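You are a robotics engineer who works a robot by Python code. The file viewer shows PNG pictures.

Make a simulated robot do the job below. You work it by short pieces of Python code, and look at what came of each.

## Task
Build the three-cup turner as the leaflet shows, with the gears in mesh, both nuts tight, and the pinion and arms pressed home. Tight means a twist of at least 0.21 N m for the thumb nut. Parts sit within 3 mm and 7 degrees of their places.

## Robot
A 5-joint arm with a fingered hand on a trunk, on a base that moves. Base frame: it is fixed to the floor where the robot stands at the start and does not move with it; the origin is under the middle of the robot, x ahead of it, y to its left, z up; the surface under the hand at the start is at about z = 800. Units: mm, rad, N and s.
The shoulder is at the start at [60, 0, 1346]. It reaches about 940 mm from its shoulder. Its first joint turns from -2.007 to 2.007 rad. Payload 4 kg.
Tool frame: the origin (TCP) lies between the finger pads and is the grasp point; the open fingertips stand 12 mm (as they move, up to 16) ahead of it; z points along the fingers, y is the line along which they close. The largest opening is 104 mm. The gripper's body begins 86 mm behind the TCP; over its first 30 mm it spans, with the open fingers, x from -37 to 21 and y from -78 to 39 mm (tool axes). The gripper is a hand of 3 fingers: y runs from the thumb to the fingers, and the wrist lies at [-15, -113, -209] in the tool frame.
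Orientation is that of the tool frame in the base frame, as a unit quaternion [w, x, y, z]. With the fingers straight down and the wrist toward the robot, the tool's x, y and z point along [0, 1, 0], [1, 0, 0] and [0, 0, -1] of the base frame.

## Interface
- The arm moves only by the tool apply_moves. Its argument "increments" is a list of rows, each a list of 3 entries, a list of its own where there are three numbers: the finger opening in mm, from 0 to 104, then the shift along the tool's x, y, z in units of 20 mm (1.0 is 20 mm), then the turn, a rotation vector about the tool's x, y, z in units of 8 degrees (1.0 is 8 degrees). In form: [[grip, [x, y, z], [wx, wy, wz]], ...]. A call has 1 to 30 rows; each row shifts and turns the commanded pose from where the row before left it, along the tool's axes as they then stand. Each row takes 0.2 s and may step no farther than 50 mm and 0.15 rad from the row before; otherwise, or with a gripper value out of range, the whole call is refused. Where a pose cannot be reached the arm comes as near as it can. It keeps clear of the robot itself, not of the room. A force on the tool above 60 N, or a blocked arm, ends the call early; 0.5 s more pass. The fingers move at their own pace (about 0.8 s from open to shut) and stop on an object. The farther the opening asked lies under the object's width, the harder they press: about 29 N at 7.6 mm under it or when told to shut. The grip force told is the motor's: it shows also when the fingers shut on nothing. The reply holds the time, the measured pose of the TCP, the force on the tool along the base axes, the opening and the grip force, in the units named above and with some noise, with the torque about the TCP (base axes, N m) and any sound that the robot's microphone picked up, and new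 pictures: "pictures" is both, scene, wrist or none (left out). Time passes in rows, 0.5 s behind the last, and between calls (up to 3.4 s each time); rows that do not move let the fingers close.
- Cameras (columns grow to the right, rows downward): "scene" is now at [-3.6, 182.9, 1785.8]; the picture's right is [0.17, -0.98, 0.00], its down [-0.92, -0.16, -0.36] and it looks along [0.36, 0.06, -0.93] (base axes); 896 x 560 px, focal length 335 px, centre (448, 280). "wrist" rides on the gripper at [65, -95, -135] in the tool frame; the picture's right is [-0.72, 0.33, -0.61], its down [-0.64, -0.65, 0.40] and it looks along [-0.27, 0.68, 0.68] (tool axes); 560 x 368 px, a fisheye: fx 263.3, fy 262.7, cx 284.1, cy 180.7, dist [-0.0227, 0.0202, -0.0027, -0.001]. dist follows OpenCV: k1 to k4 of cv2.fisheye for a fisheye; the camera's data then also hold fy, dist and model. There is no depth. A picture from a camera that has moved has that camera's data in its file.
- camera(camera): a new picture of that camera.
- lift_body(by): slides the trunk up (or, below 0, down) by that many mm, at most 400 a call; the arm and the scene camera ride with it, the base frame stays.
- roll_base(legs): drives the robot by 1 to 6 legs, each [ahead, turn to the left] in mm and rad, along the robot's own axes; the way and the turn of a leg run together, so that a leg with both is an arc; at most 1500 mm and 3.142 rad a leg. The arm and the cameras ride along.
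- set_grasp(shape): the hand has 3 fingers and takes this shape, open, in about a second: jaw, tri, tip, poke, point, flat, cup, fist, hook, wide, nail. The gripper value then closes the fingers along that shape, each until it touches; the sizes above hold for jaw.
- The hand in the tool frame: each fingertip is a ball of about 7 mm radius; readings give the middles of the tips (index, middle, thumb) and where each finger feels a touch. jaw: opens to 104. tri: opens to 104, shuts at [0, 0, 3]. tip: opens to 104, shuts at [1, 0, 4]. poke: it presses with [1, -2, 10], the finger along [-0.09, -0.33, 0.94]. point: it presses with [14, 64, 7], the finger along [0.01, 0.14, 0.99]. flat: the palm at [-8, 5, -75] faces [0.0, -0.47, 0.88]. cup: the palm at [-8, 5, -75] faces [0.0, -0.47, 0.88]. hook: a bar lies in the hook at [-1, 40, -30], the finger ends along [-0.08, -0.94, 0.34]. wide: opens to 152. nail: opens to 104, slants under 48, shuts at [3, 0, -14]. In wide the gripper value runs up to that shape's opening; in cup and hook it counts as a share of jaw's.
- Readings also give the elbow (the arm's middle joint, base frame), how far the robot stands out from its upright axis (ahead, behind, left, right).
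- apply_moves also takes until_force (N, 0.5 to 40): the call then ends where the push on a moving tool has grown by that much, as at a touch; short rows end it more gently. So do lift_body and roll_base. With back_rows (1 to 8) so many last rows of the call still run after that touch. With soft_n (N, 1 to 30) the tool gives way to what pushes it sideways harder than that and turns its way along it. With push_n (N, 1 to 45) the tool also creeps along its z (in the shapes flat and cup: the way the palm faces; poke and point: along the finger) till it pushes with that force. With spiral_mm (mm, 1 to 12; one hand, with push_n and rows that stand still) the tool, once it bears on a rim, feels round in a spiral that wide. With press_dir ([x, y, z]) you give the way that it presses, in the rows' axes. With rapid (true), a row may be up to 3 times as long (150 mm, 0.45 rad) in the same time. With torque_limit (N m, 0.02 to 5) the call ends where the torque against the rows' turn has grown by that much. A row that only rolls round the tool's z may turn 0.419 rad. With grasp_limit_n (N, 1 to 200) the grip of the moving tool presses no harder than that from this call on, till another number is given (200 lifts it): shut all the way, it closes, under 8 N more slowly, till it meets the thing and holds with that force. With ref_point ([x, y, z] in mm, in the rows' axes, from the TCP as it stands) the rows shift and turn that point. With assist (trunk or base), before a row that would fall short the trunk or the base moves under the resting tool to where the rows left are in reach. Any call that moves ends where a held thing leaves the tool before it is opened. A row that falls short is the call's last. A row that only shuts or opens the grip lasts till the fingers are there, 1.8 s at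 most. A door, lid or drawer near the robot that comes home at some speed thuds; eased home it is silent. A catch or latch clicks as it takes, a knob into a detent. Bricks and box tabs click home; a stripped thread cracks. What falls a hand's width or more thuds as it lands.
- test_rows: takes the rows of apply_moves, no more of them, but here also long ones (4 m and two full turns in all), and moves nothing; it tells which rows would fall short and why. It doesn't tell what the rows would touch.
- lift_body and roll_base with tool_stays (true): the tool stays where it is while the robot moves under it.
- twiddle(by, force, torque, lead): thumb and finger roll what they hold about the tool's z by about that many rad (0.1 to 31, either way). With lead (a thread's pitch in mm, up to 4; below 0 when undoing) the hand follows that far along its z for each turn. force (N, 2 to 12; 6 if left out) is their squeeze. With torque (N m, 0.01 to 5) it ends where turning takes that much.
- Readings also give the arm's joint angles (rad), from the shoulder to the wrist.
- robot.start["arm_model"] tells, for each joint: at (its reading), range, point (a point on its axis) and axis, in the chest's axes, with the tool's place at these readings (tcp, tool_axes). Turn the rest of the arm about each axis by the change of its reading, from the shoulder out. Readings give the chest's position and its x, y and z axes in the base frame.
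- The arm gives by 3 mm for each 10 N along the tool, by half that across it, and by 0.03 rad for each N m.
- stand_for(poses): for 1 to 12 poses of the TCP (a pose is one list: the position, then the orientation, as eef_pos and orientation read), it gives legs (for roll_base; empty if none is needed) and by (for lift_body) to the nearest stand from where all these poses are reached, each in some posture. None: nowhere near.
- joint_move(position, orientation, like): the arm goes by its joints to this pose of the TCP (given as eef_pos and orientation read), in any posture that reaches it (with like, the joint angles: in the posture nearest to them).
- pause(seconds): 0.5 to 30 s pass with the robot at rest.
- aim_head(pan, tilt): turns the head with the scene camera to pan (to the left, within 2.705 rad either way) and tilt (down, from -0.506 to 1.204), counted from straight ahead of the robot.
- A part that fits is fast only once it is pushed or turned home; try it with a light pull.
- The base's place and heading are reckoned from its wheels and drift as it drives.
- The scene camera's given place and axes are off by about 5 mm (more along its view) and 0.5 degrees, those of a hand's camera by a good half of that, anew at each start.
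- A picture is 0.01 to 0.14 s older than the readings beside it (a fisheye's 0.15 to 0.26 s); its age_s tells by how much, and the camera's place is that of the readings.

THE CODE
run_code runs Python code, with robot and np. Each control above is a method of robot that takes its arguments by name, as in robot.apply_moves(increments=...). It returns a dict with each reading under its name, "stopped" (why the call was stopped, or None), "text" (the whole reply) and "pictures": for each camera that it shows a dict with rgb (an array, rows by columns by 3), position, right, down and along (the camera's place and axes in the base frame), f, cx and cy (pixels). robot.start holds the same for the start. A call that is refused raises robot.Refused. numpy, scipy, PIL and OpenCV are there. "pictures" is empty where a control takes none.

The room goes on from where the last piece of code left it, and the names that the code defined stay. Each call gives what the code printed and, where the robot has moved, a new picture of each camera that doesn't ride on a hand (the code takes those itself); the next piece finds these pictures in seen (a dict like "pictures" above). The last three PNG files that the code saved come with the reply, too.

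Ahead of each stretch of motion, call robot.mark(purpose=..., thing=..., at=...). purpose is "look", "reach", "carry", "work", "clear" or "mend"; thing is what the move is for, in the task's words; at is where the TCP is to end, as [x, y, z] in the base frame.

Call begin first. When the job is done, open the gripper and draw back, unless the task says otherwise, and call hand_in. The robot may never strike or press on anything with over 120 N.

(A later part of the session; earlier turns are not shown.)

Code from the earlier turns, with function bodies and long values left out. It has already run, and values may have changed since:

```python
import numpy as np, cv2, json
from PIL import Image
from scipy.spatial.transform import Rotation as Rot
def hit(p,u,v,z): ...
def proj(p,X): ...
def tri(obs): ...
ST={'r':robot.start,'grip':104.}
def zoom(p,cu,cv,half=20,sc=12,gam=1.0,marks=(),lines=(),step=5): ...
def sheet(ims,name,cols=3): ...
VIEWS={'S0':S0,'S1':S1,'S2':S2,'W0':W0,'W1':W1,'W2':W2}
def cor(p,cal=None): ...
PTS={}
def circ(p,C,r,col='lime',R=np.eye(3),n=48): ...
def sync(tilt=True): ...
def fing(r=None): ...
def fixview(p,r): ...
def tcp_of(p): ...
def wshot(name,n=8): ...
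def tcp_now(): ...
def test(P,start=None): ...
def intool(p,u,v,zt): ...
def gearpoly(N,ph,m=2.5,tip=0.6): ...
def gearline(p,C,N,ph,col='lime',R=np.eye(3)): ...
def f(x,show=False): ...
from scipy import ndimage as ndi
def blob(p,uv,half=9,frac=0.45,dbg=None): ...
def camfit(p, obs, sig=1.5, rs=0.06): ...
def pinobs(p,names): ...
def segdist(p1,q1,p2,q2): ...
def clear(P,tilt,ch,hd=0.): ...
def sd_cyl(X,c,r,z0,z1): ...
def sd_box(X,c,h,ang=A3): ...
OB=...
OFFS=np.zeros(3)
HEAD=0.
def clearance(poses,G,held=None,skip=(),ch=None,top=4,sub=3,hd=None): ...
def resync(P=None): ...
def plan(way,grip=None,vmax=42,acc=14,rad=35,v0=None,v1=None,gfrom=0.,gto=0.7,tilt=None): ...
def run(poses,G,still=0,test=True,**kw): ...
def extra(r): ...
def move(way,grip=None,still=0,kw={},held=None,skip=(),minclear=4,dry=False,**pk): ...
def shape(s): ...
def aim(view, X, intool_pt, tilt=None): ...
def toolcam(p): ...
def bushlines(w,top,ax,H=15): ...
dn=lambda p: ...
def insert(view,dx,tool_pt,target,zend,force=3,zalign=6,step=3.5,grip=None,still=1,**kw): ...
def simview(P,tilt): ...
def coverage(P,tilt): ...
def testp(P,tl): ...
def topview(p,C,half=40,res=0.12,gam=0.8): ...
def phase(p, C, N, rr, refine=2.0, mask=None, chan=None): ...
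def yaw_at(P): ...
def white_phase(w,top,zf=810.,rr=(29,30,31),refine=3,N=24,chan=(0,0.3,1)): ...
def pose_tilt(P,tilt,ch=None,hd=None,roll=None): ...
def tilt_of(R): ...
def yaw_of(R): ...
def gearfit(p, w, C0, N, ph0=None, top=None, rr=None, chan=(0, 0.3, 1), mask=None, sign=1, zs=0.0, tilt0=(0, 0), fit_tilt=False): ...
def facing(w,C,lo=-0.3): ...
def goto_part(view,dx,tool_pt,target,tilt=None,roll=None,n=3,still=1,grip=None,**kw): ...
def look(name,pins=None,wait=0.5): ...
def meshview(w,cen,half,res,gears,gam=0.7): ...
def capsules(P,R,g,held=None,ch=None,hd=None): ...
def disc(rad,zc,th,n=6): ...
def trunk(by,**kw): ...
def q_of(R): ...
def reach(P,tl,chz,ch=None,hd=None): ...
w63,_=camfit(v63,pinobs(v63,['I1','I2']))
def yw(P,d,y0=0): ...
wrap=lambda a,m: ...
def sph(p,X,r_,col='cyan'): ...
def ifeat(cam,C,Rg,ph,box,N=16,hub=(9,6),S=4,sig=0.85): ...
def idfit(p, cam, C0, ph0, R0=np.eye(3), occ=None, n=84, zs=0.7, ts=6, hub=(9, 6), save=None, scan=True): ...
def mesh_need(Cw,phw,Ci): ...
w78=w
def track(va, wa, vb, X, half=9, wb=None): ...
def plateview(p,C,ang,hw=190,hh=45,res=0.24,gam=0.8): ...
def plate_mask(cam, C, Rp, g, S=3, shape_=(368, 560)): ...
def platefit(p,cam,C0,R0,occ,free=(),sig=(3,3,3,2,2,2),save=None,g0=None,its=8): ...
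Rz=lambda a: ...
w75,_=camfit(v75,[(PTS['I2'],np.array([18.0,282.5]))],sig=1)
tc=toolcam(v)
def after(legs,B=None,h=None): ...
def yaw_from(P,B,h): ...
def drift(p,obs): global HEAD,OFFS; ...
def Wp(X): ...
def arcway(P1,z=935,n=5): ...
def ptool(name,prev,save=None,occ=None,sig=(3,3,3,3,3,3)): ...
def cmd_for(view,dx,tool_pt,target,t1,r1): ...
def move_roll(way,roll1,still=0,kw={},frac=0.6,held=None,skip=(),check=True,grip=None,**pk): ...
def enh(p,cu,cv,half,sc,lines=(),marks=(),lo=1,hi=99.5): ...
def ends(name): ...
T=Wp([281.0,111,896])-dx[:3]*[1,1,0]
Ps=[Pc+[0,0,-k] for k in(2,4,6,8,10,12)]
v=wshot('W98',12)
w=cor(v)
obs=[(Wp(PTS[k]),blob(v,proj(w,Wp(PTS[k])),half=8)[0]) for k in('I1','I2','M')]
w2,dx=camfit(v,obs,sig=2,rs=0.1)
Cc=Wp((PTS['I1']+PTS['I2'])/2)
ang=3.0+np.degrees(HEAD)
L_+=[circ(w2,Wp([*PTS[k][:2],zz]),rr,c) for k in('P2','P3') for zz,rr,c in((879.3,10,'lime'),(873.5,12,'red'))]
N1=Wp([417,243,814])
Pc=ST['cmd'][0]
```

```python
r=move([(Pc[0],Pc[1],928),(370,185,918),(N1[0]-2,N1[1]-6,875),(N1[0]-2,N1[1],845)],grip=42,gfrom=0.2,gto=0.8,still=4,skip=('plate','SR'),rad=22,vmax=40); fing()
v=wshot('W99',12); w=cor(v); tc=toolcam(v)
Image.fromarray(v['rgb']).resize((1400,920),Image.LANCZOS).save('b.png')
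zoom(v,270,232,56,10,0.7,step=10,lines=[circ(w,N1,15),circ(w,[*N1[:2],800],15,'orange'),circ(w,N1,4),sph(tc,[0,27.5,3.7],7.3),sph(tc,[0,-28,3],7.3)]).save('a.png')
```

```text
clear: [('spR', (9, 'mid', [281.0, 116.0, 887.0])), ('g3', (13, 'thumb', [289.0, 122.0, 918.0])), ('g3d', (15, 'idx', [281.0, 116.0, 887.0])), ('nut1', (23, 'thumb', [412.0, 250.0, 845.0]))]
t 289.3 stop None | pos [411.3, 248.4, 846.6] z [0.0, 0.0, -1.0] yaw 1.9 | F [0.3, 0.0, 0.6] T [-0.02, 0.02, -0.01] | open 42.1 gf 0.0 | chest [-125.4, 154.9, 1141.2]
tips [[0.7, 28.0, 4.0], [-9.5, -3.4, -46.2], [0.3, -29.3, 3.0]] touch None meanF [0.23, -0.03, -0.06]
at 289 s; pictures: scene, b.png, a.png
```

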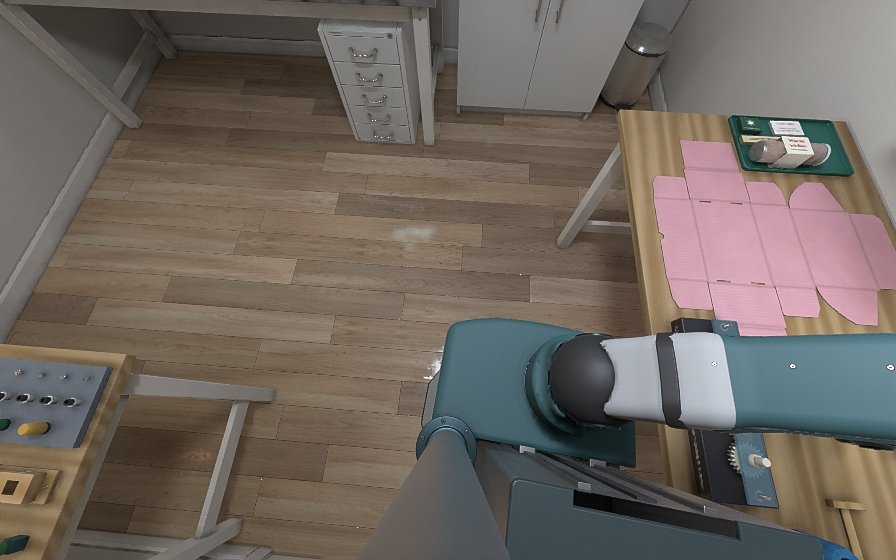

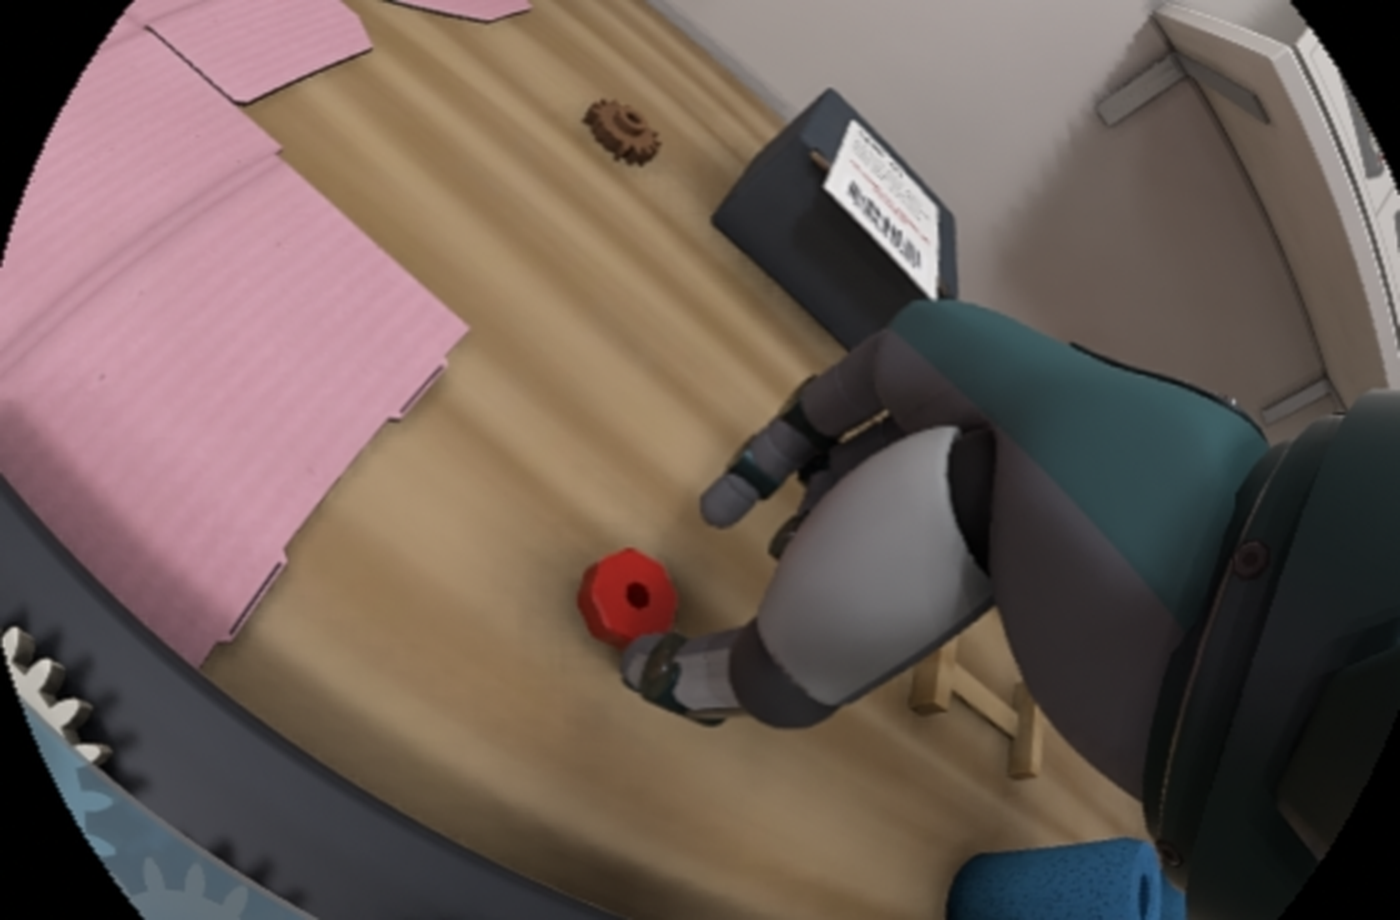

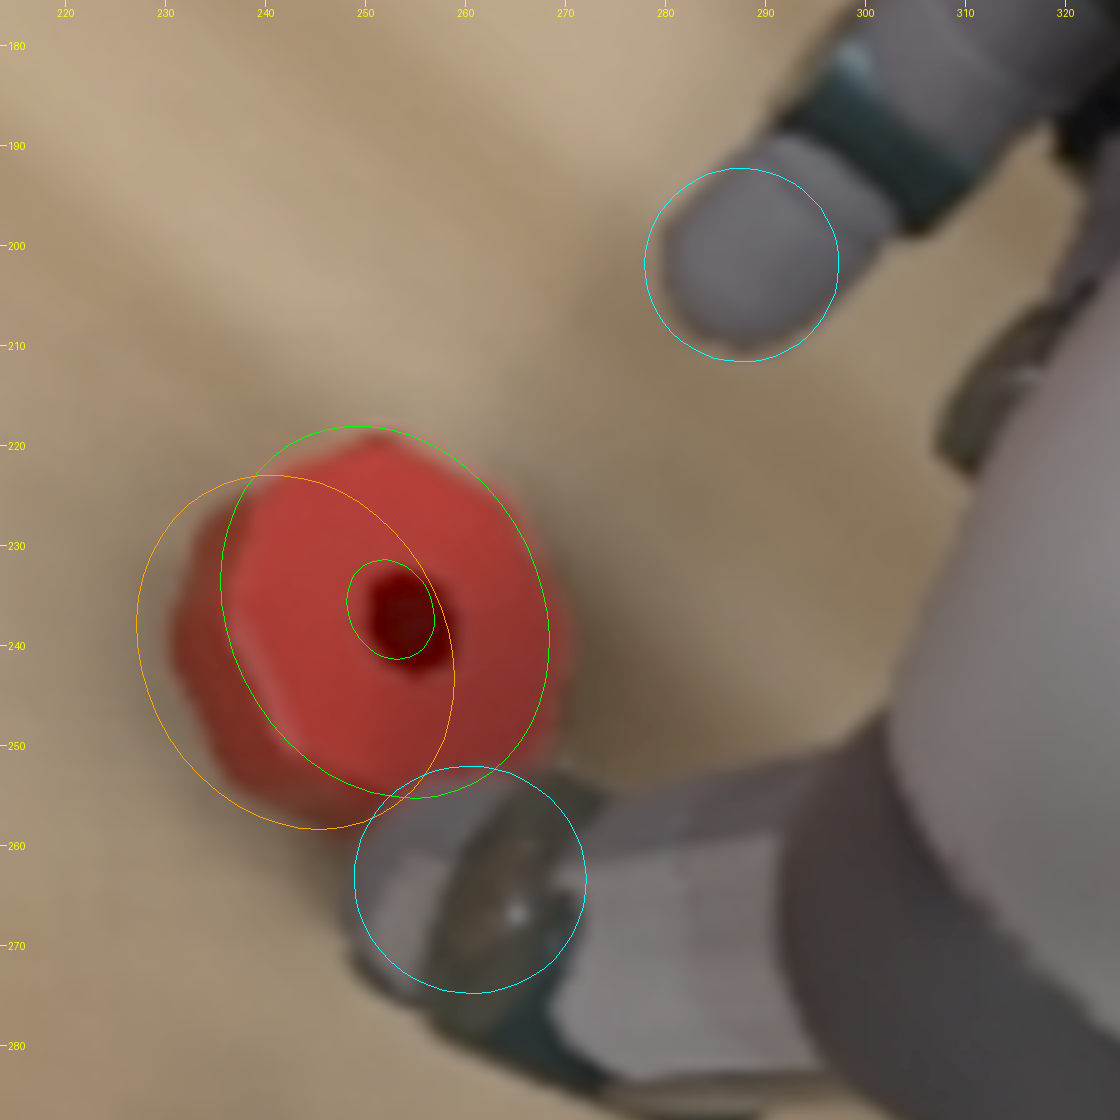

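```python
NG=dict(Rc=15.5,h=13.,ch=1.)
def nut_polys(cam,C,Rn,g):
    # C: centre of the top face
    a=np.arange(8)*np.pi/4+np.pi/8; c=np.c_[np.cos(a),np.sin(a),0*a]
    V=np.concatenate([c*r_+[0,0,z_] for r_,z_ in((g['Rc']-g['ch'],0),(g['Rc'],-g['ch']),(g['Rc'],-g['h']+g['ch']),(g['Rc']-g['ch'],-g['h']))])
    uv=proj(cam,C+V@Rn.T); hull=cv2.convexHull(uv.astype(np.float32))[:,0]
    t=np.linspace(0,2*np.pi,24,endpoint=False); return hull,proj(cam,C+np.c_[4*np.cos(t),4*np.sin(t),0*t]@Rn.T),uv
def nutfit(p,cam,C0,R0,occ=(),free=(),sig=(3,3,.05,.05,.05,20),n=72,save=None,g0=None):
    g0=dict(NG if g0 is None else g0); C0=np.array(C0,float); u=proj(cam,C0-R0@[0,0,5]); x0,y0=int(u[0])-n//2,int(u[1])-n//2; I=p['rgb'][y0:y0+n,x0:x0+n].astype(np.float32); S=4
    O=np.zeros((n,n),np.uint8)
    for poly in occ: cv2.fillPoly(O,[np.round(np.array(poly)-[x0,y0]).astype(np.int32)],1)
    def par(x):
        g=dict(g0)
        for i,k in enumerate(free): g[k]+=x[6+i]
        return C0+x[:3],Rot.from_rotvec(np.radians([x[3],x[4],0])).as_matrix()@R0@Rz(x[5]),g
    def feats(x):
        hull,hole,uv=nut_polys(cam,*par(x)); F=[]
        for poly in(hull,uv[:8],hole):
            M=np.zeros((n*S,n*S),np.uint8); cv2.fillPoly(M,[np.round(((poly-[x0,y0]+.5)*S-.5)*16).astype(np.int32)],255,cv2.LINE_AA,4)
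            F.append(cv2.GaussianBlur(cv2.resize(M.astype(np.float32)/255,(n,n),interpolation=cv2.INTER_AREA),(0,0),1.0))
        return F
    yy,xx=np.mgrid[:n,:n]; a,b_=xx/n*2-1,yy/n*2-1; x=np.zeros(6+len(free)); m=ndi.binary_dilation(feats(x)[0]>.5,iterations=6)&(O==0)
    def model(x):
        h_,t_,o_=feats(x); A=np.stack([q*f for f in(1-h_,h_-t_,t_-o_) for q in(1,a,b_,a*a,a*b_,b_*b_)]+[o_],-1)
        return A@np.linalg.lstsq(A[m],I[m],rcond=None)[0]
    sg=np.r_[sig,[1.5]*len(free)]; res=lambda x:np.r_[(model(x)-I)[m].ravel()/30,x/sg]
    x[5]=min(np.arange(-20,25,5),key=lambda q:(res(np.r_[np.zeros(5),q,np.zeros(len(free))])[:-len(x)]**2).sum())
    st=np.r_[.3,.3,.3,1,1,2,[.3]*len(free)]
    for it in range(15):
        r0=res(x); wg=1/np.sqrt(1+(r0/0.6)**2); wg[-len(x):]=1; J=np.stack([(res(x+st*e)-res(x-st*e))/2 for e in np.eye(len(x))],1)
        d=np.linalg.lstsq(J*wg[:,None],-r0*wg,rcond=None)[0]; x=x+d*st
        if np.abs(d).max()<0.06: break
    C,Rn,g=par(x); ph=np.degrees(np.arctan2(Rn[1,0],Rn[0,0]))%45
    print('nut',C.round(2),'axis deg',np.degrees(Rn[:2,2]).round(1),'flat normal %.1f'%ph,{k:round(g[k],2) for k in free},'rms %.1f'%np.sqrt(((model(x)-I)[m]**2).mean()))
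    if save:
        hull,hole,uv=nut_polys(cam,C,Rn,g); cl=lambda q:[tuple(k) for k in np.r_[q,q[:1]]]
        zoom(p,x0+n//2,y0+n//2,n//2,12,0.6,lines=[(cl(hull),'lime'),(cl(hole),'cyan'),(cl(uv[:8]),'yellow')]).save(save)
    return C,Rn,g
OCN=[[(245,280),(246,260),(254,251),(268,249),(300,249),(300,280)]]
N0=hit(w,254.8,237.8,813); print(N0)
for zt in(812,813,814,815):
    nf=nutfit(v,w,hit(w,254.8,237.8,zt),Rz(0),OCN,free=('Rc','h','ch'),save='a.png')
```

```text
[414.46 247.38 813.  ]
nut [414.87 247.21 812.  ] axis deg [0. 0.] flat normal 13.3 {'Rc': np.float64(15.68), 'h': np.float64(11.25), 'ch': np.float64(0.17)} rms 4.2
nut [414.25 247.6  813.01] axis deg [-0.  0.] flat normal 13.6 {'Rc': np.float64(15.41), 'h': np.float64(11.06), 'ch': np.float64(-0.11)} rms 4.2
nut [413.62 247.96 814.  ] axis deg [0. 0.] flat normal 14.1 {'Rc': np.float64(15.58), 'h': np.float64(10.92), 'ch': np.float64(0.19)} rms 4.2
nut [413.07 248.31 815.  ] axis deg [0. 0.] flat normal 13.8 {'Rc': np.float64(15.36), 'h': np.float64(11.09), 'ch': np.float64(0.18)} rms 4.2
at 289 s; pictures: a.png
```

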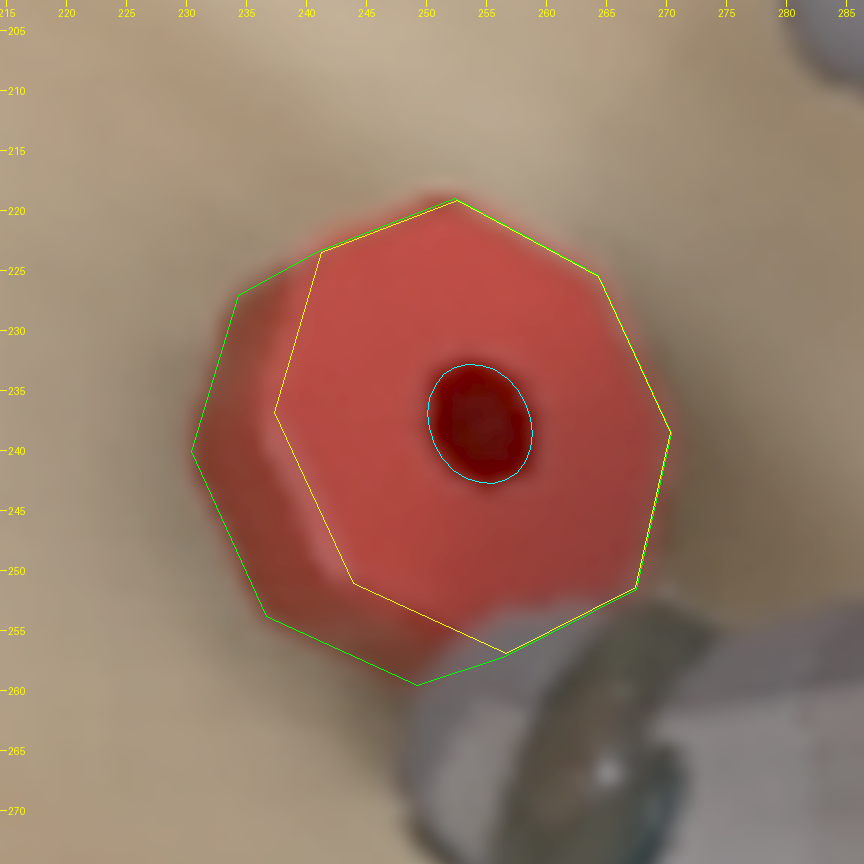

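```python
NG=dict(Rc=15.9,h=12.,ch=0.8)
print(tri([(w2,154.2,81.0),(w,254.8,237.8)]))
N0=hit(w,254.8,237.8,812.3)
A=aim(v,N0,(0,-0.3,-0.4)); print(A)
del OB['nut1']
r=move([(A[0],A[1],A[2]+16),A],grip=40,still=2,rad=8,vmax=13,acc=7)
v=wshot('W100'); w=cor(v); P,R=tcp_of(v)
OCN=[[(246,280),(247,260),(255,250),(268,248),(320,246),(320,280)],[(275,206),(277,192),(300,180),(305,205),(296,213),(284,214)],[(300,246),(304,215),(330,200),(330,250)]]
nf=nutfit(v,w,N0,Rz(13.5),OCN,save='a.png'); e=R.T@(nf[0]-P); print('in tool',e)
if np.hypot(e[0],e[1]+0.3)<1.8:
    r=run([ST['cmd']],[0],still=3,grasp_limit_n=5); fing()
    robot.mark(purpose='carry',thing='first red thumb nut onto the left stud',at=[260,407,897])
    Pc=ST['cmd'][0]
    r=run([(Pc+[0,0,k],pose_tilt(Pc,0)) for k in(7,16,26)],[0]*3,still=2); fing()
    v=wshot('W101'); w=cor(v); P,R=tcp_of(v)
    zoom(v,278,228,40,12,0.6).save('b.png')
```

```text
(array([412.45, 248.6 , 816.97]), [array([-0.3,  0.2]), array([ 0.5, -0.2])])
[415.44 248.65 810.37]
clear: [('base', (43, 'thumb2', [415.0, 249.0, 810.0])), ('g2', (51, 'roll', [415.0, 249.0, 810.0])), ('g2d', (52, 'thumb2', [412.0, 250.0, 844.0])), ('g1', (55, 'cam', [415.0, 249.0, 810.0]))]
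t 290.8 stop None | pos [416.3, 247.9, 810.4] z [0.004, -0.001, -1.0] yaw 1.9 | F [-0.1, -0.9, 2.6] T [-0.02, -0.02, -0.05] | open 41.3 gf 0.0 | chest [-125.6, 154.8, 1141.2]
nut [414.85 248.88 812.3 ] axis deg [-0.  0.] flat normal 15.9 {} rms 5.0
in tool [ 0.91 -1.24 -1.76]
t 292.1 stop None | pos [416.9, 249.3, 811.7] z [0.006, 0.0, -1.0] yaw 1.9 | F [1.2, -0.6, 3.9] T [0.04, -0.12, -0.04] | open 23.8 gf 5.3 | chest [-125.5, 154.9, 1141.2]
tips [[-0.3, 18.8, 4.9], [-9.5, -3.4, -46.2], [0.1, -21.4, 3.1]] touch [[2.0, 19.2, 10.4], None, [1.2, -15.1, 2.4]] meanF [0.73, -0.01, 3.35]
t 293.3 stop None | pos [415.3, 248.0, 836.6] z [-0.001, -0.001, -1.0] yaw 2.1 | F [-0.1, -1.4, 0.2] T [0.02, 0.01, 0.01] | open 24.3 gf 3.1 | chest [-125.3, 154.9, 1141.2]
tips [[-0.1, 19.4, 4.3], [-7.7, -2.9, -54.4], [-0.1, -20.9, 3.2]] touch [[-0.4, 14.1, 3.9], None, [1.1, -14.6, 3.2]] meanF [-0.2, 0.09, 0.24]
at 293 s; pictures: scene, a.png, b.png
```

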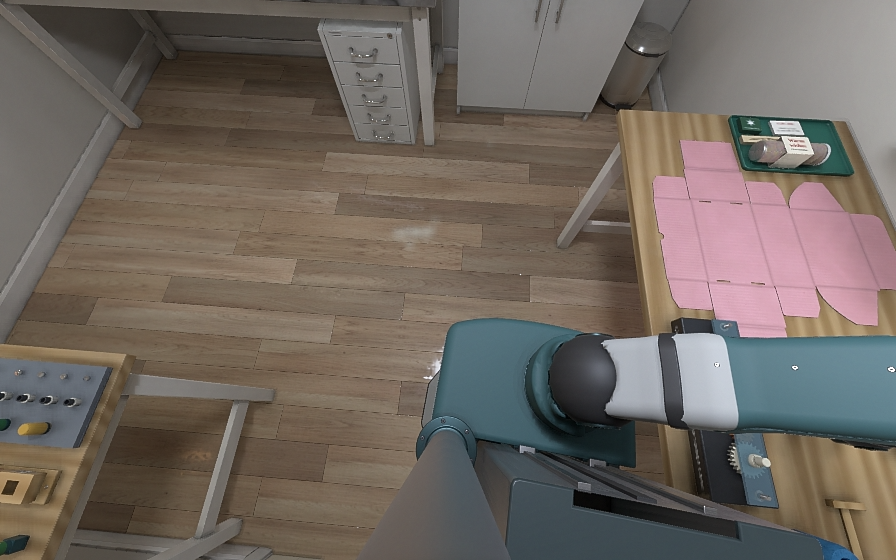

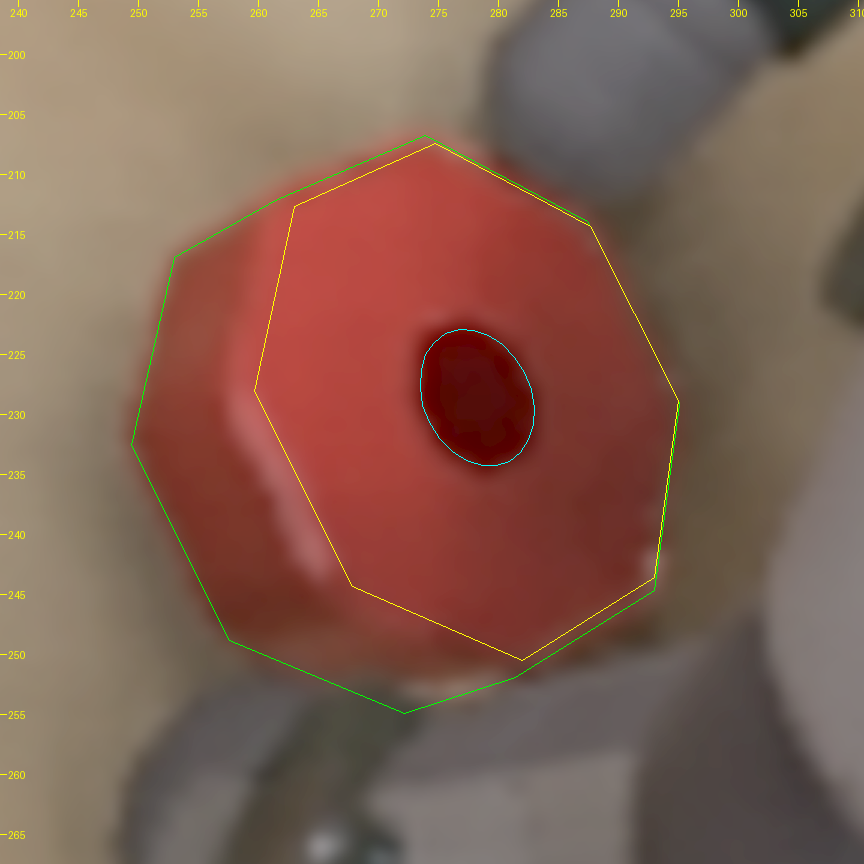

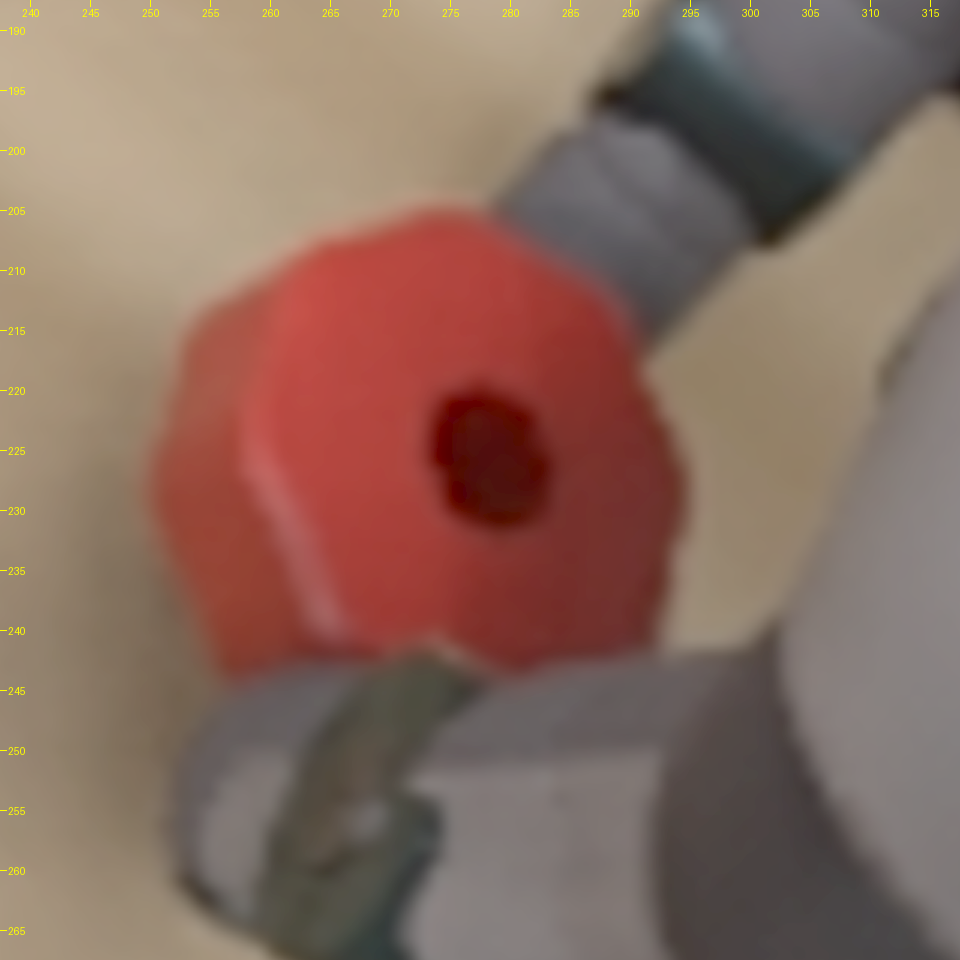

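```python
OCH=[[(246,280),(247,250),(255,241),(272,239),(300,238),(320,230),(320,280)],[(276,204),(283,190),(305,180),(308,208),(294,219),(288,210)],[(299,240),(304,215),(330,200),(330,250)]]
for zt in(-1,-2,-3): print(intool(v,278.2,225.6,zt))
nf=nutfit(v,w,P+R@intool(v,278.2,225.6,-1.8),Rz(15),OCH,sig=(3,3,.05,5,5,20)); print(R.T@(nf[0]-P))
T=Wp(PTS['SL']); HN=((0,0,3),(0,0,3),14)
r=move([(408,255,880),(330,350,932),(T[0]+1,T[1],928)],held=HN,rad=35,vmax=36,acc=10,still=4); fing()
v=wshot('W102',12); w=cor(v); P,R=tcp_of(v)
Image.fromarray(v['rgb']).resize((1400,920),Image.LANCZOS).save('b.png')
zoom(v,262,235,44,11,0.6,lines=[circ(w,T,3),circ(w,[*T[:2],874.5],4.75,'red')]).save('a.png')
```

```text
[ 1.53  1.22 -1.  ]
[ 2.02  0.48 -2.  ]
[ 2.51 -0.26 -3.  ]
nut [415.48 249.76 838.32] axis deg [-2.  -1.3] flat normal 14.5 {} rms 5.4
[ 1.7   0.44 -1.8 ]
clear: [('SL', (24, 'held', [261.0, 408.0, 928.0])), ('g1', (29, 'held', [287.0, 386.0, 930.0])), ('plate', (36, 'held', [261.0, 408.0, 928.0])), ('spL', (43, 'held', [261.0, 408.0, 928.0]))]
t 296.4 stop None | pos [260.5, 407.0, 926.9] z [-0.003, -0.001, -1.0] yaw 24.5 | F [-0.2, 0.9, -0.1] T [0.01, 0.01, 0.01] | open 25.0 gf 3.1 | chest [-125.5, 154.9, 1141.2]
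tips [[-0.1, 19.4, 4.3], [-8.7, -4.1, -54.5], [-0.1, -20.9, 3.2]] touch [[-0.2, 14.3, 4.0], None, [0.8, -15.0, 3.0]] meanF [-0.31, 0.07, -0.16]
at 296 s; pictures: scene, b.png, a.png
```

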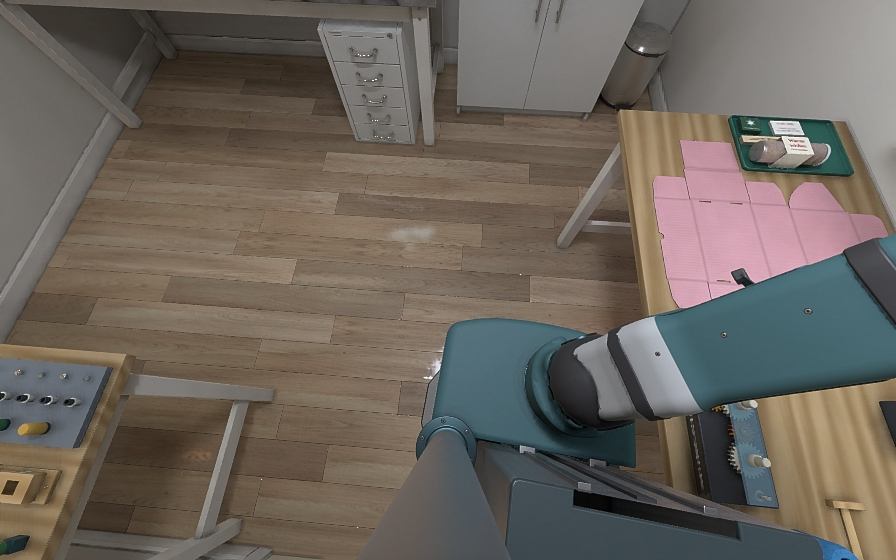

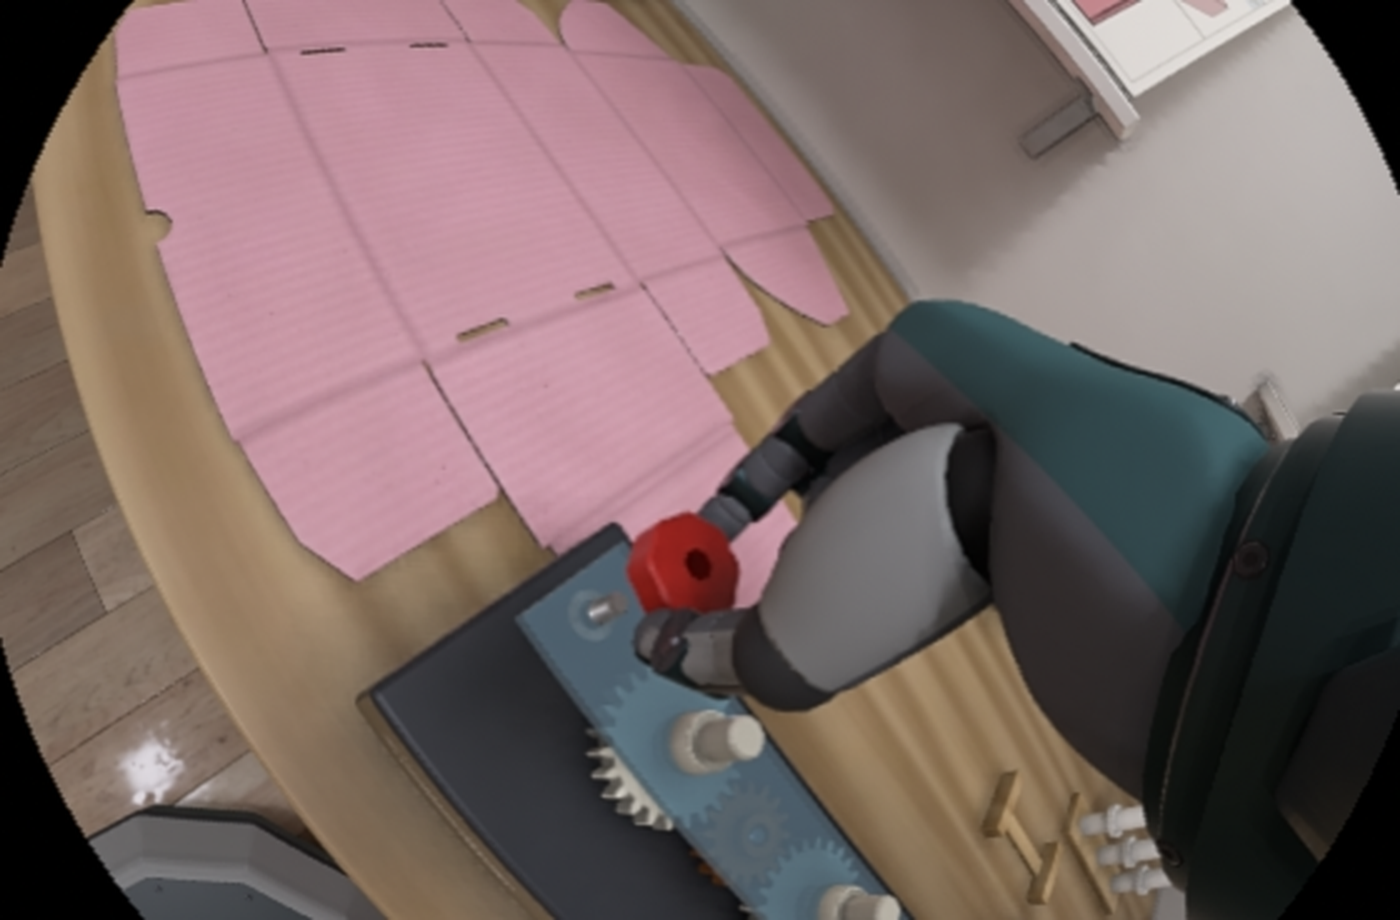

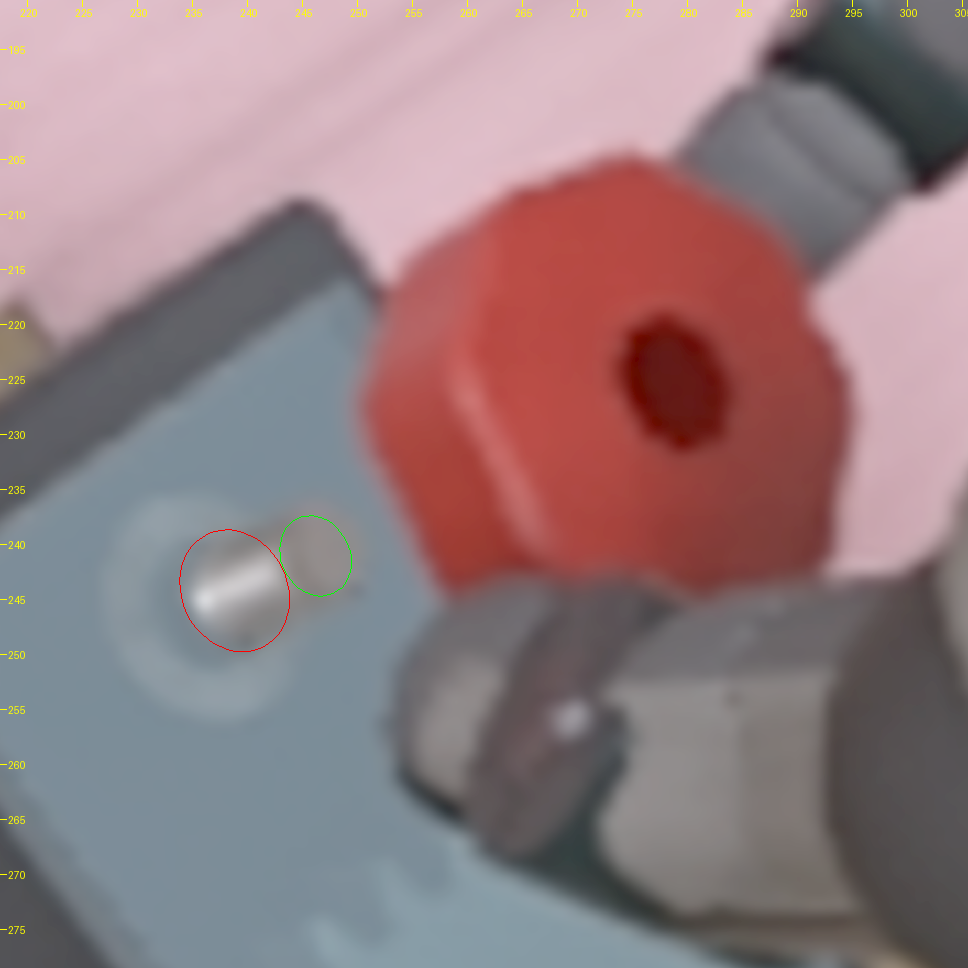

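```python
def redc(p,uv):
    x0,y0=int(uv[0])-7,int(uv[1])-7; I=p['rgb'][y0:y0+15,x0:x0+15].astype(np.float32); I=cv2.resize(I,(120,120),interpolation=cv2.INTER_CUBIC)
    red=(I[...,0]-I[...,1])/(I[...,0]+I[...,1]+1); m=ndi.binary_erosion(ndi.binary_fill_holes(red>0.3),iterations=6); g=I.sum(2); k=np.unravel_index(np.argmin(np.where(m,ndi.gaussian_filter(g,6),999)),g.shape)
    lab,_=ndi.label((g<(g[k]+np.median(g[m]))/2)&m); cy,cx=ndi.center_of_mass(lab==lab[k]); return np.array([x0+(cx+.5)/8-.5,y0+(cy+.5)/8-.5])
def unW(w_):
    q=dict(w_); A=Rz(-np.degrees(HEAD)); q['position']=A@(np.array(w_['position'])-OFFS)
    for k in('right','down','along'): q[k]=A@w_[k]
    return q
obs=[]; ims=[]
for nm,w_ in(('W63',w63),('W78',w78),('W97',unW(camfit(VIEWS['W97'],[(Wp(PTS['SL']),np.array([67.7,136.7])),(Wp(PTS['SR']),np.array([354.9,341.6]))],sig=2,rs=.1)[0])),('W98',unW(w2)),('W75',w75),('S6',cor(VIEWS['S6']))):
    p=VIEWS[nm]; uv=redc(p,proj(w_,[417.5,241.5,814])); obs.append((w_,*uv)); print(nm,uv,hit(w_,*uv,812),hit(w_,*uv,817))
    ims.append(zoom(p,*(uv-[2,-1]),22,12,0.6,marks=[uv]))
print(tri(obs[:5])); sheet(ims,'a.png',3)
```

```text
cam shift [-1.43  0.08  0.15 -0.01  0.01  0.02] res px [-0.  0.  0. -0.]
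W63 [218.85  95.46] [421.94 245.99 812.  ] [416.59 243.32 817.  ]
W78 [276.87 172.84] [420.76 243.59 812.  ] [415.39 242.96 817.  ]
W97 [258.25 187.21] [420.73 241.61 812.  ] [416.4  242.95 817.  ]
W98 [153.9   80.71] [421.76 243.07 812.  ] [416.57 242.04 817.  ]
W75 [168.81 116.05] [418.24 244.84 812.  ] [414.6 242.5 817. ]
S6 [451.24 267.37] [418.55 242.78 812.  ] [416.42 242.44 817.  ]
(array([415.52, 242.69, 817.38]), [array([-0.2,  0.3]), array([0.3, 0. ]), array([0. , 0.5]), array([-0.8,  0. ]), array([ 0.9, -0.9])])
at 296 s; pictures: a.png
```

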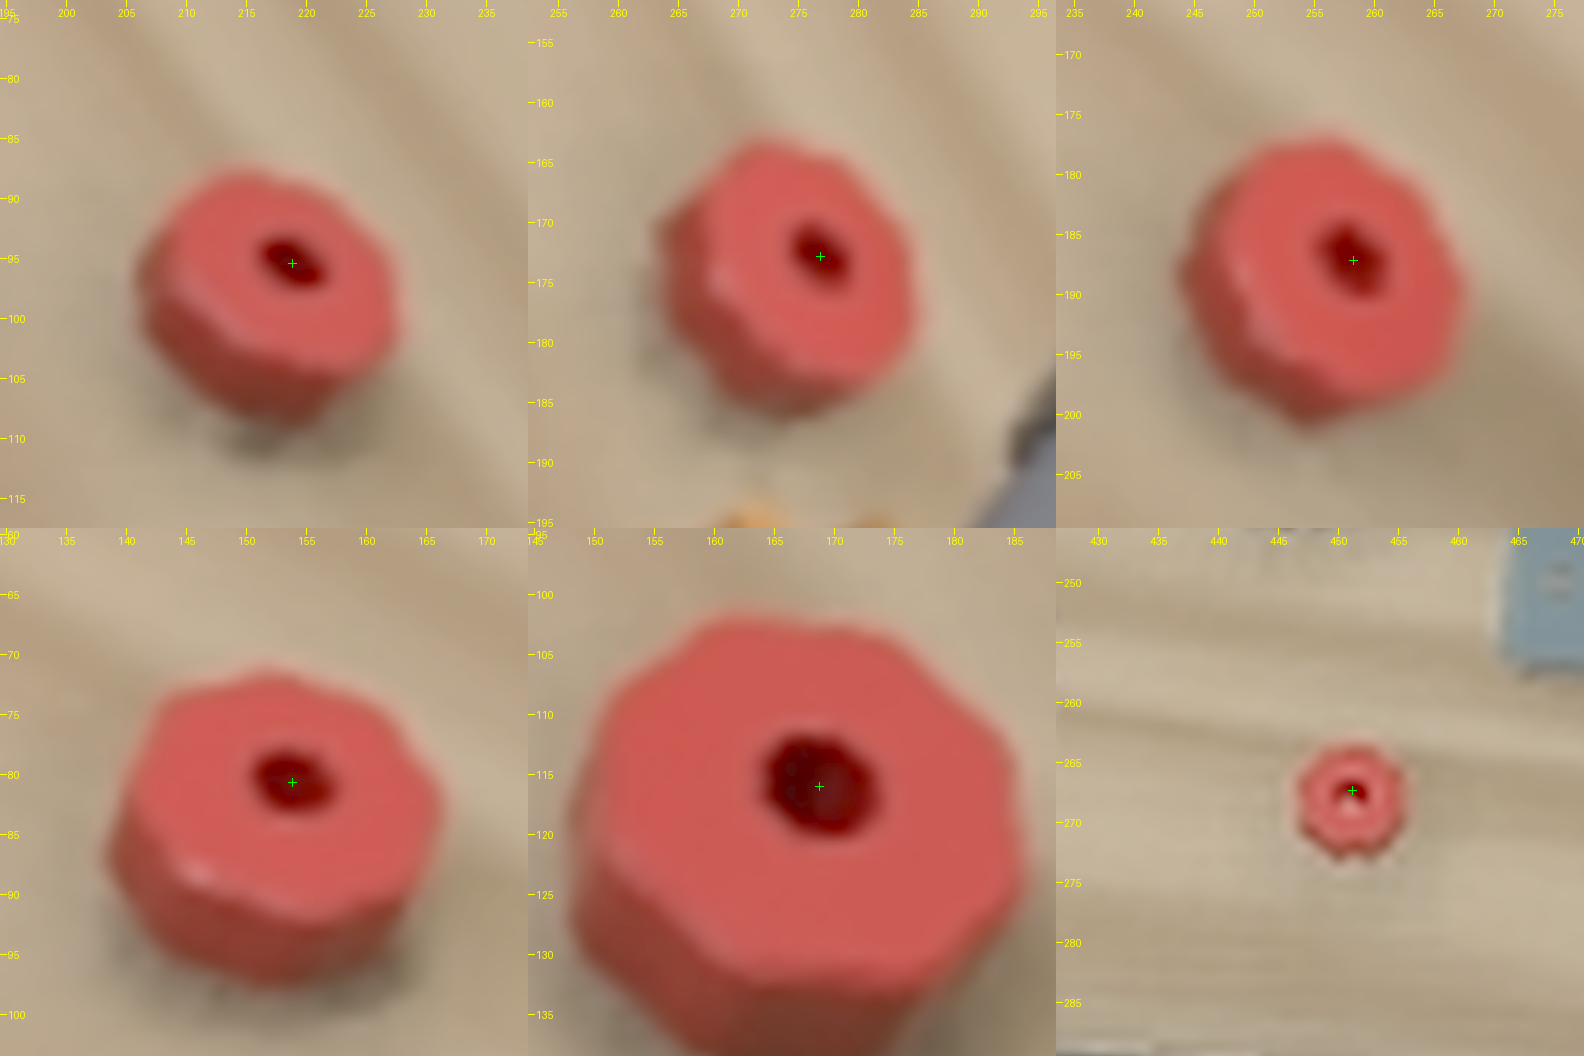

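```python
v99=VIEWS['W99']; w99=cor(v99); OC99=[[(245,280),(246,260),(254,251),(268,249),(300,249),(300,280)]]
nf=nutfit(v99,w99,hit(w99,254.8,237.8,817.3),Rz(13.5),OC99,free=('Rc','h'),g0=dict(Rc=15.3,h=11,ch=0.2)); NG=dict(nf[2]); print(tcp_of(v99)[0])
v100=VIEWS['W100']; w100=cor(v100); P_,R_=tcp_of(v100)
nf=nutfit(v100,w100,hit(w100,278.3,228.6,816),Rz(13.5),OCN,sig=(5,5,5,.05,.05,20)); print(R_.T@(nf[0]-P_))
nf=nutfit(v100,w100,hit(w100,278.3,228.6,816),Rz(13.5),OCN,sig=(5,5,.05,5,5,20)); print(R_.T@(nf[0]-P_))
for nm,uv in(('W101',(278.2,225.6)),('W102',(278.7,225.2))):
    q=VIEWS[nm]; P_,R_=tcp_of(q); yw_=np.degrees(np.arctan2(R_[1,1],R_[0,1]))
    for sg in((5,5,5,.05,.05,20),(5,5,.05,5,5,20)):
        nf=nutfit(q,cor(q),P_+R_@intool(q,*uv,-4.6),Rz(yw_+12),OCH,sig=sg); print('   ',R_.T@(nf[0]-P_),R_.T@(nf[0]-nf[1]@[0,0,16]-P_))
```

```text
nut [411.59 249.23 817.3 ] axis deg [0. 0.] flat normal 12.8 {'Rc': np.float64(15.19), 'h': np.float64(10.66)} rms 4.2
[411.27 248.37 846.53]
nut [410.54 251.51 817.87] axis deg [-0.  0.] flat normal 16.0 {} rms 4.9
[ 3.68 -5.43 -7.35]
nut [411.87 250.82 816.  ] axis deg [-3.5  2. ] flat normal 15.2 {} rms 4.8
[ 2.95 -4.13 -5.48]
nut [411.53 252.33 843.48] axis deg [ 0. -0.] flat normal 12.8 {} rms 5.4
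    [ 4.4  -3.42 -6.97] [ 4.43 -3.4   9.03]
nut [413.45 251.29 841.13] axis deg [ 0.1 -0.2] flat normal 14.3 {} rms 5.4
    [ 3.29 -1.54 -4.62] [ 3.38 -1.54 11.38]
nut [257.11 409.61 932.58] axis deg [ 0. -0.] flat normal 36.7 {} rms 10.8
    [ 3.74 -1.89 -5.77] [ 3.74 -1.84 10.23]
nut [258.19 409.33 931.4 ] axis deg [-0.1 -1.4] flat normal 36.7 {} rms 11.0
    [ 3.03 -1.02 -4.6 ] [ 3.38 -0.79 11.4 ]
at 296 s; pictures: none, as the robot has not moved
```

```python
PTS['SL'][2]=887.; PTS['SR'][2]=887.
b1=blob(v,proj(w,Wp(PTS['I1'])),half=8); print(b1)
w102,dx=camfit(v,[(Wp(PTS['SL']),np.array([247.0,240.8])),(Wp(PTS['I1']),b1[0])],sig=1.2,rs=0.06)
tg=hit(w102,247.0,240.8,887); print(tg)
NB=np.array([3.4,-1.1,11.0])
goto_part(v,dx,NB,[tg[0],tg[1],890],n=4,still=3)
v=wshot('W103',12); w=cor(v)
REFN=[(*Wp([268.6,345.1,0])[:2],899.3),tuple(Wp([242,415,874.5]))]
obs=[track(VIEWS['W102'],w102,v,X,h_) for X,h_ in zip(REFN,(6.5,7))]
w,dx=camfit(v,obs,sig=1.5,rs=0.06); P,R=tcp_of(v); print('bottom',P+dx[:3]+R@NB)
zoom(v,262,235,44,11,0.6,lines=[circ(w,tg,3),circ(w,[*tg[:2],874.5],4.75,'red'),circ(w,[*tg[:2],867],9,'red')]).save('a.png')
```

```text
(array([302.23, 334.08]), np.float64(11.354096349090721))
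cam shift [-0.95  0.18  0.42  0.02  0.02 -0.04] res px [ 0.3 -0.2 -0.3  0.3]
[259.24 408.23 887.  ]
t 297.9 stop None | pos [261.2, 406.1, 901.0] z [-0.001, -0.002, -1.0] yaw 24.5 | F [0.1, -0.6, -0.7] T [-0.03, -0.03, 0.01] | open 25.0 gf 3.4 | chest [-125.4, 154.9, 1141.2]
track [263. 350. 899.] [-1.2 -0.6] 0.87
track [236. 419. 874.] [-0.75 -0.15] 1.0
cam shift [ 1.18  0.25 -0.38 -0.02  0.    0.04] res px [ 0.1 -0.4 -0.1  0.3]
bottom [259.89 408.91 889.67]
at 298 s; pictures: scene, a.png
```

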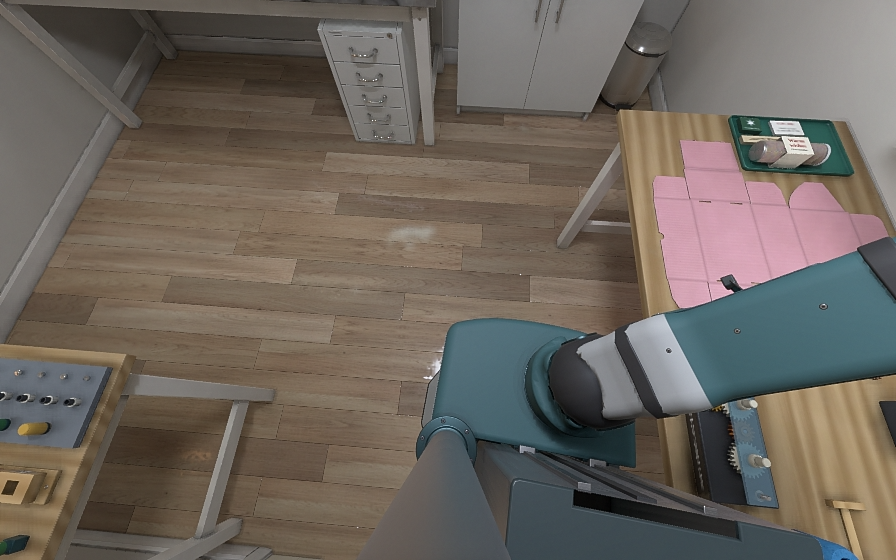

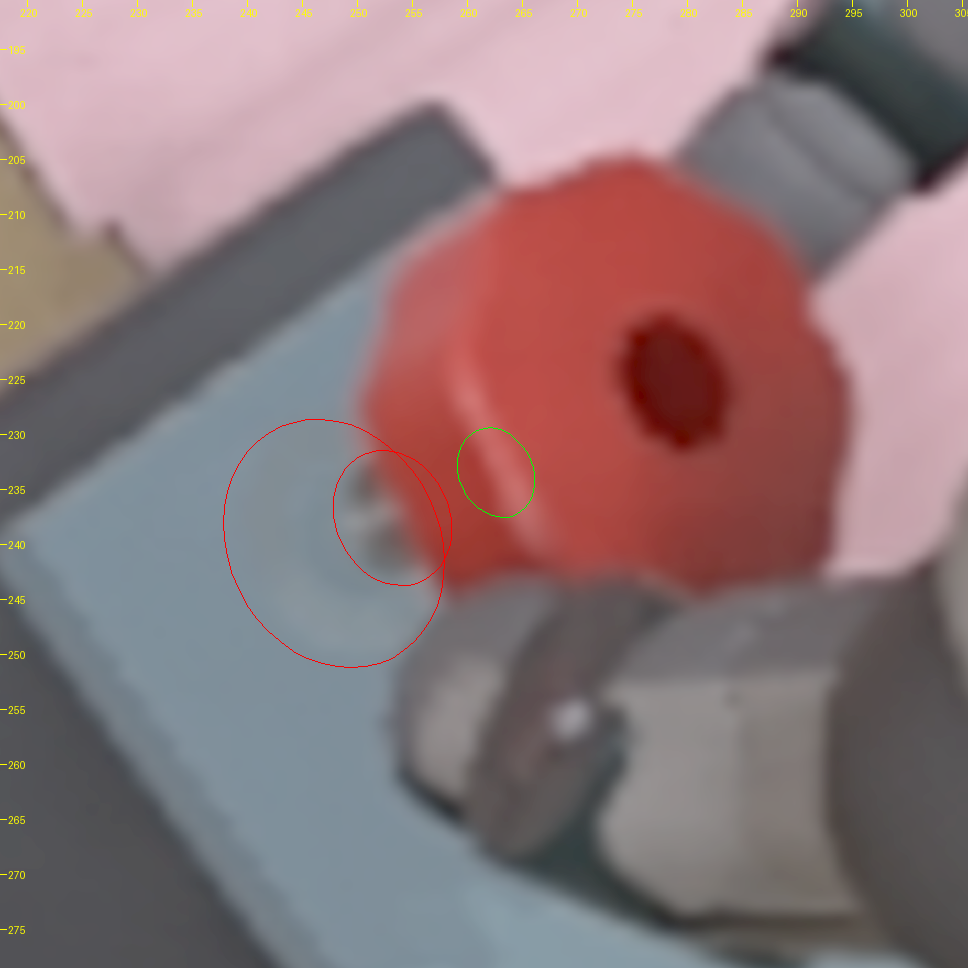

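```python
Pc=ST['cmd'][0]+[-0.5,-0.55,0]
Ps=[Pc+[0,0,-k] for k in(0.7,1.8,3,4.2,5.4,6.6,7.8,9,10.2,11.4,12.6)]
r=run([(P_,pose_tilt(P_,0)) for P_ in Ps],[0]*len(Ps),until_force=1.8); fing()
def nutlook(name,save='a.png',wait=0.5):
    v=look(name,wait=wait); fing(); 
    obs=[track(VIEWS['W102'],w102,v,X,h_) for X,h_ in zip(REFN,(6.5,7))]
    w,dx=camfit(v,obs,sig=1.5,rs=0.06); P,R=tcp_of(v); print('TCP',P+dx[:3])
    zoom(v,268,230,44,11,0.6,lines=[circ(w,tg,3),circ(w,[*tg[:2],874.5],4.75,'red'),circ(w,[*tg[:2],867],9,'red'),([tuple(proj(w,[*tg[:2],z_])) for z_ in(875,905)],'cyan')],marks=[proj(w,[*tg[:2],z_]) for z_ in(890,895,900,905)]).save(save)
    return v,w,dx
v,w,dx=nutlook('W104'); P,R=tcp_of(v); print('bottom',P+dx[:3]+R@NB)
```

```text
t 300.8 stop stopped in row 11: the force on the tool changed by as much as was asked; the commanded pose now lies on the row's line, as far along as the tool got | pos [261.3, 406.6, 889.4] z [-0.001, -0.002, -1.0] yaw 24.5 | F [1.1, -1.0, -1.1] T [0.01, -0.01, 0.02] | open 25.2 gf 3.2 | chest [-125.4, 154.9, 1141.2]
   >> stopped in row 11: the force on the tool changed by as much as was asked; the commanded pose now lies on the row's line, as far along as the tool got
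tips [[-0.1, 19.4, 4.3], [-8.7, -4.1, -54.5], [-0.1, -20.9, 3.2]] touch [[0.0, 13.8, 4.4], None, [1.0, -14.7, 3.4]] meanF None
t 301.3 stop None | pos [261.3, 406.6, 889.4] z [-0.001, -0.002, -1.0] yaw 24.5 | F [-0.7, -0.1, -1.2] T [-0.01, -0.01, 0.02] | open 25.2 gf 3.1 | chest [-125.4, 154.9, 1141.2]
tips [[-0.1, 19.4, 4.3], [-8.7, -4.1, -54.5], [-0.1, -20.9, 3.2]] touch [[1.4, 14.1, 4.4], None, [1.4, -13.7, 3.8]] meanF [-0.05, -0.58, -0.68]
track [263. 350. 899.] [0.  0.3] 0.95
track [236. 419. 874.] [-1.2  0.6] 0.99
cam shift [ 1.3  -0.74 -0.81  0.03 -0.01 -0.05] res px [-0.3  0.4  0.3 -0.4]
TCP [262.63 405.73 888.66]
bottom [260.21 408.34 877.65]
at 301 s; pictures: scene, a.png
```

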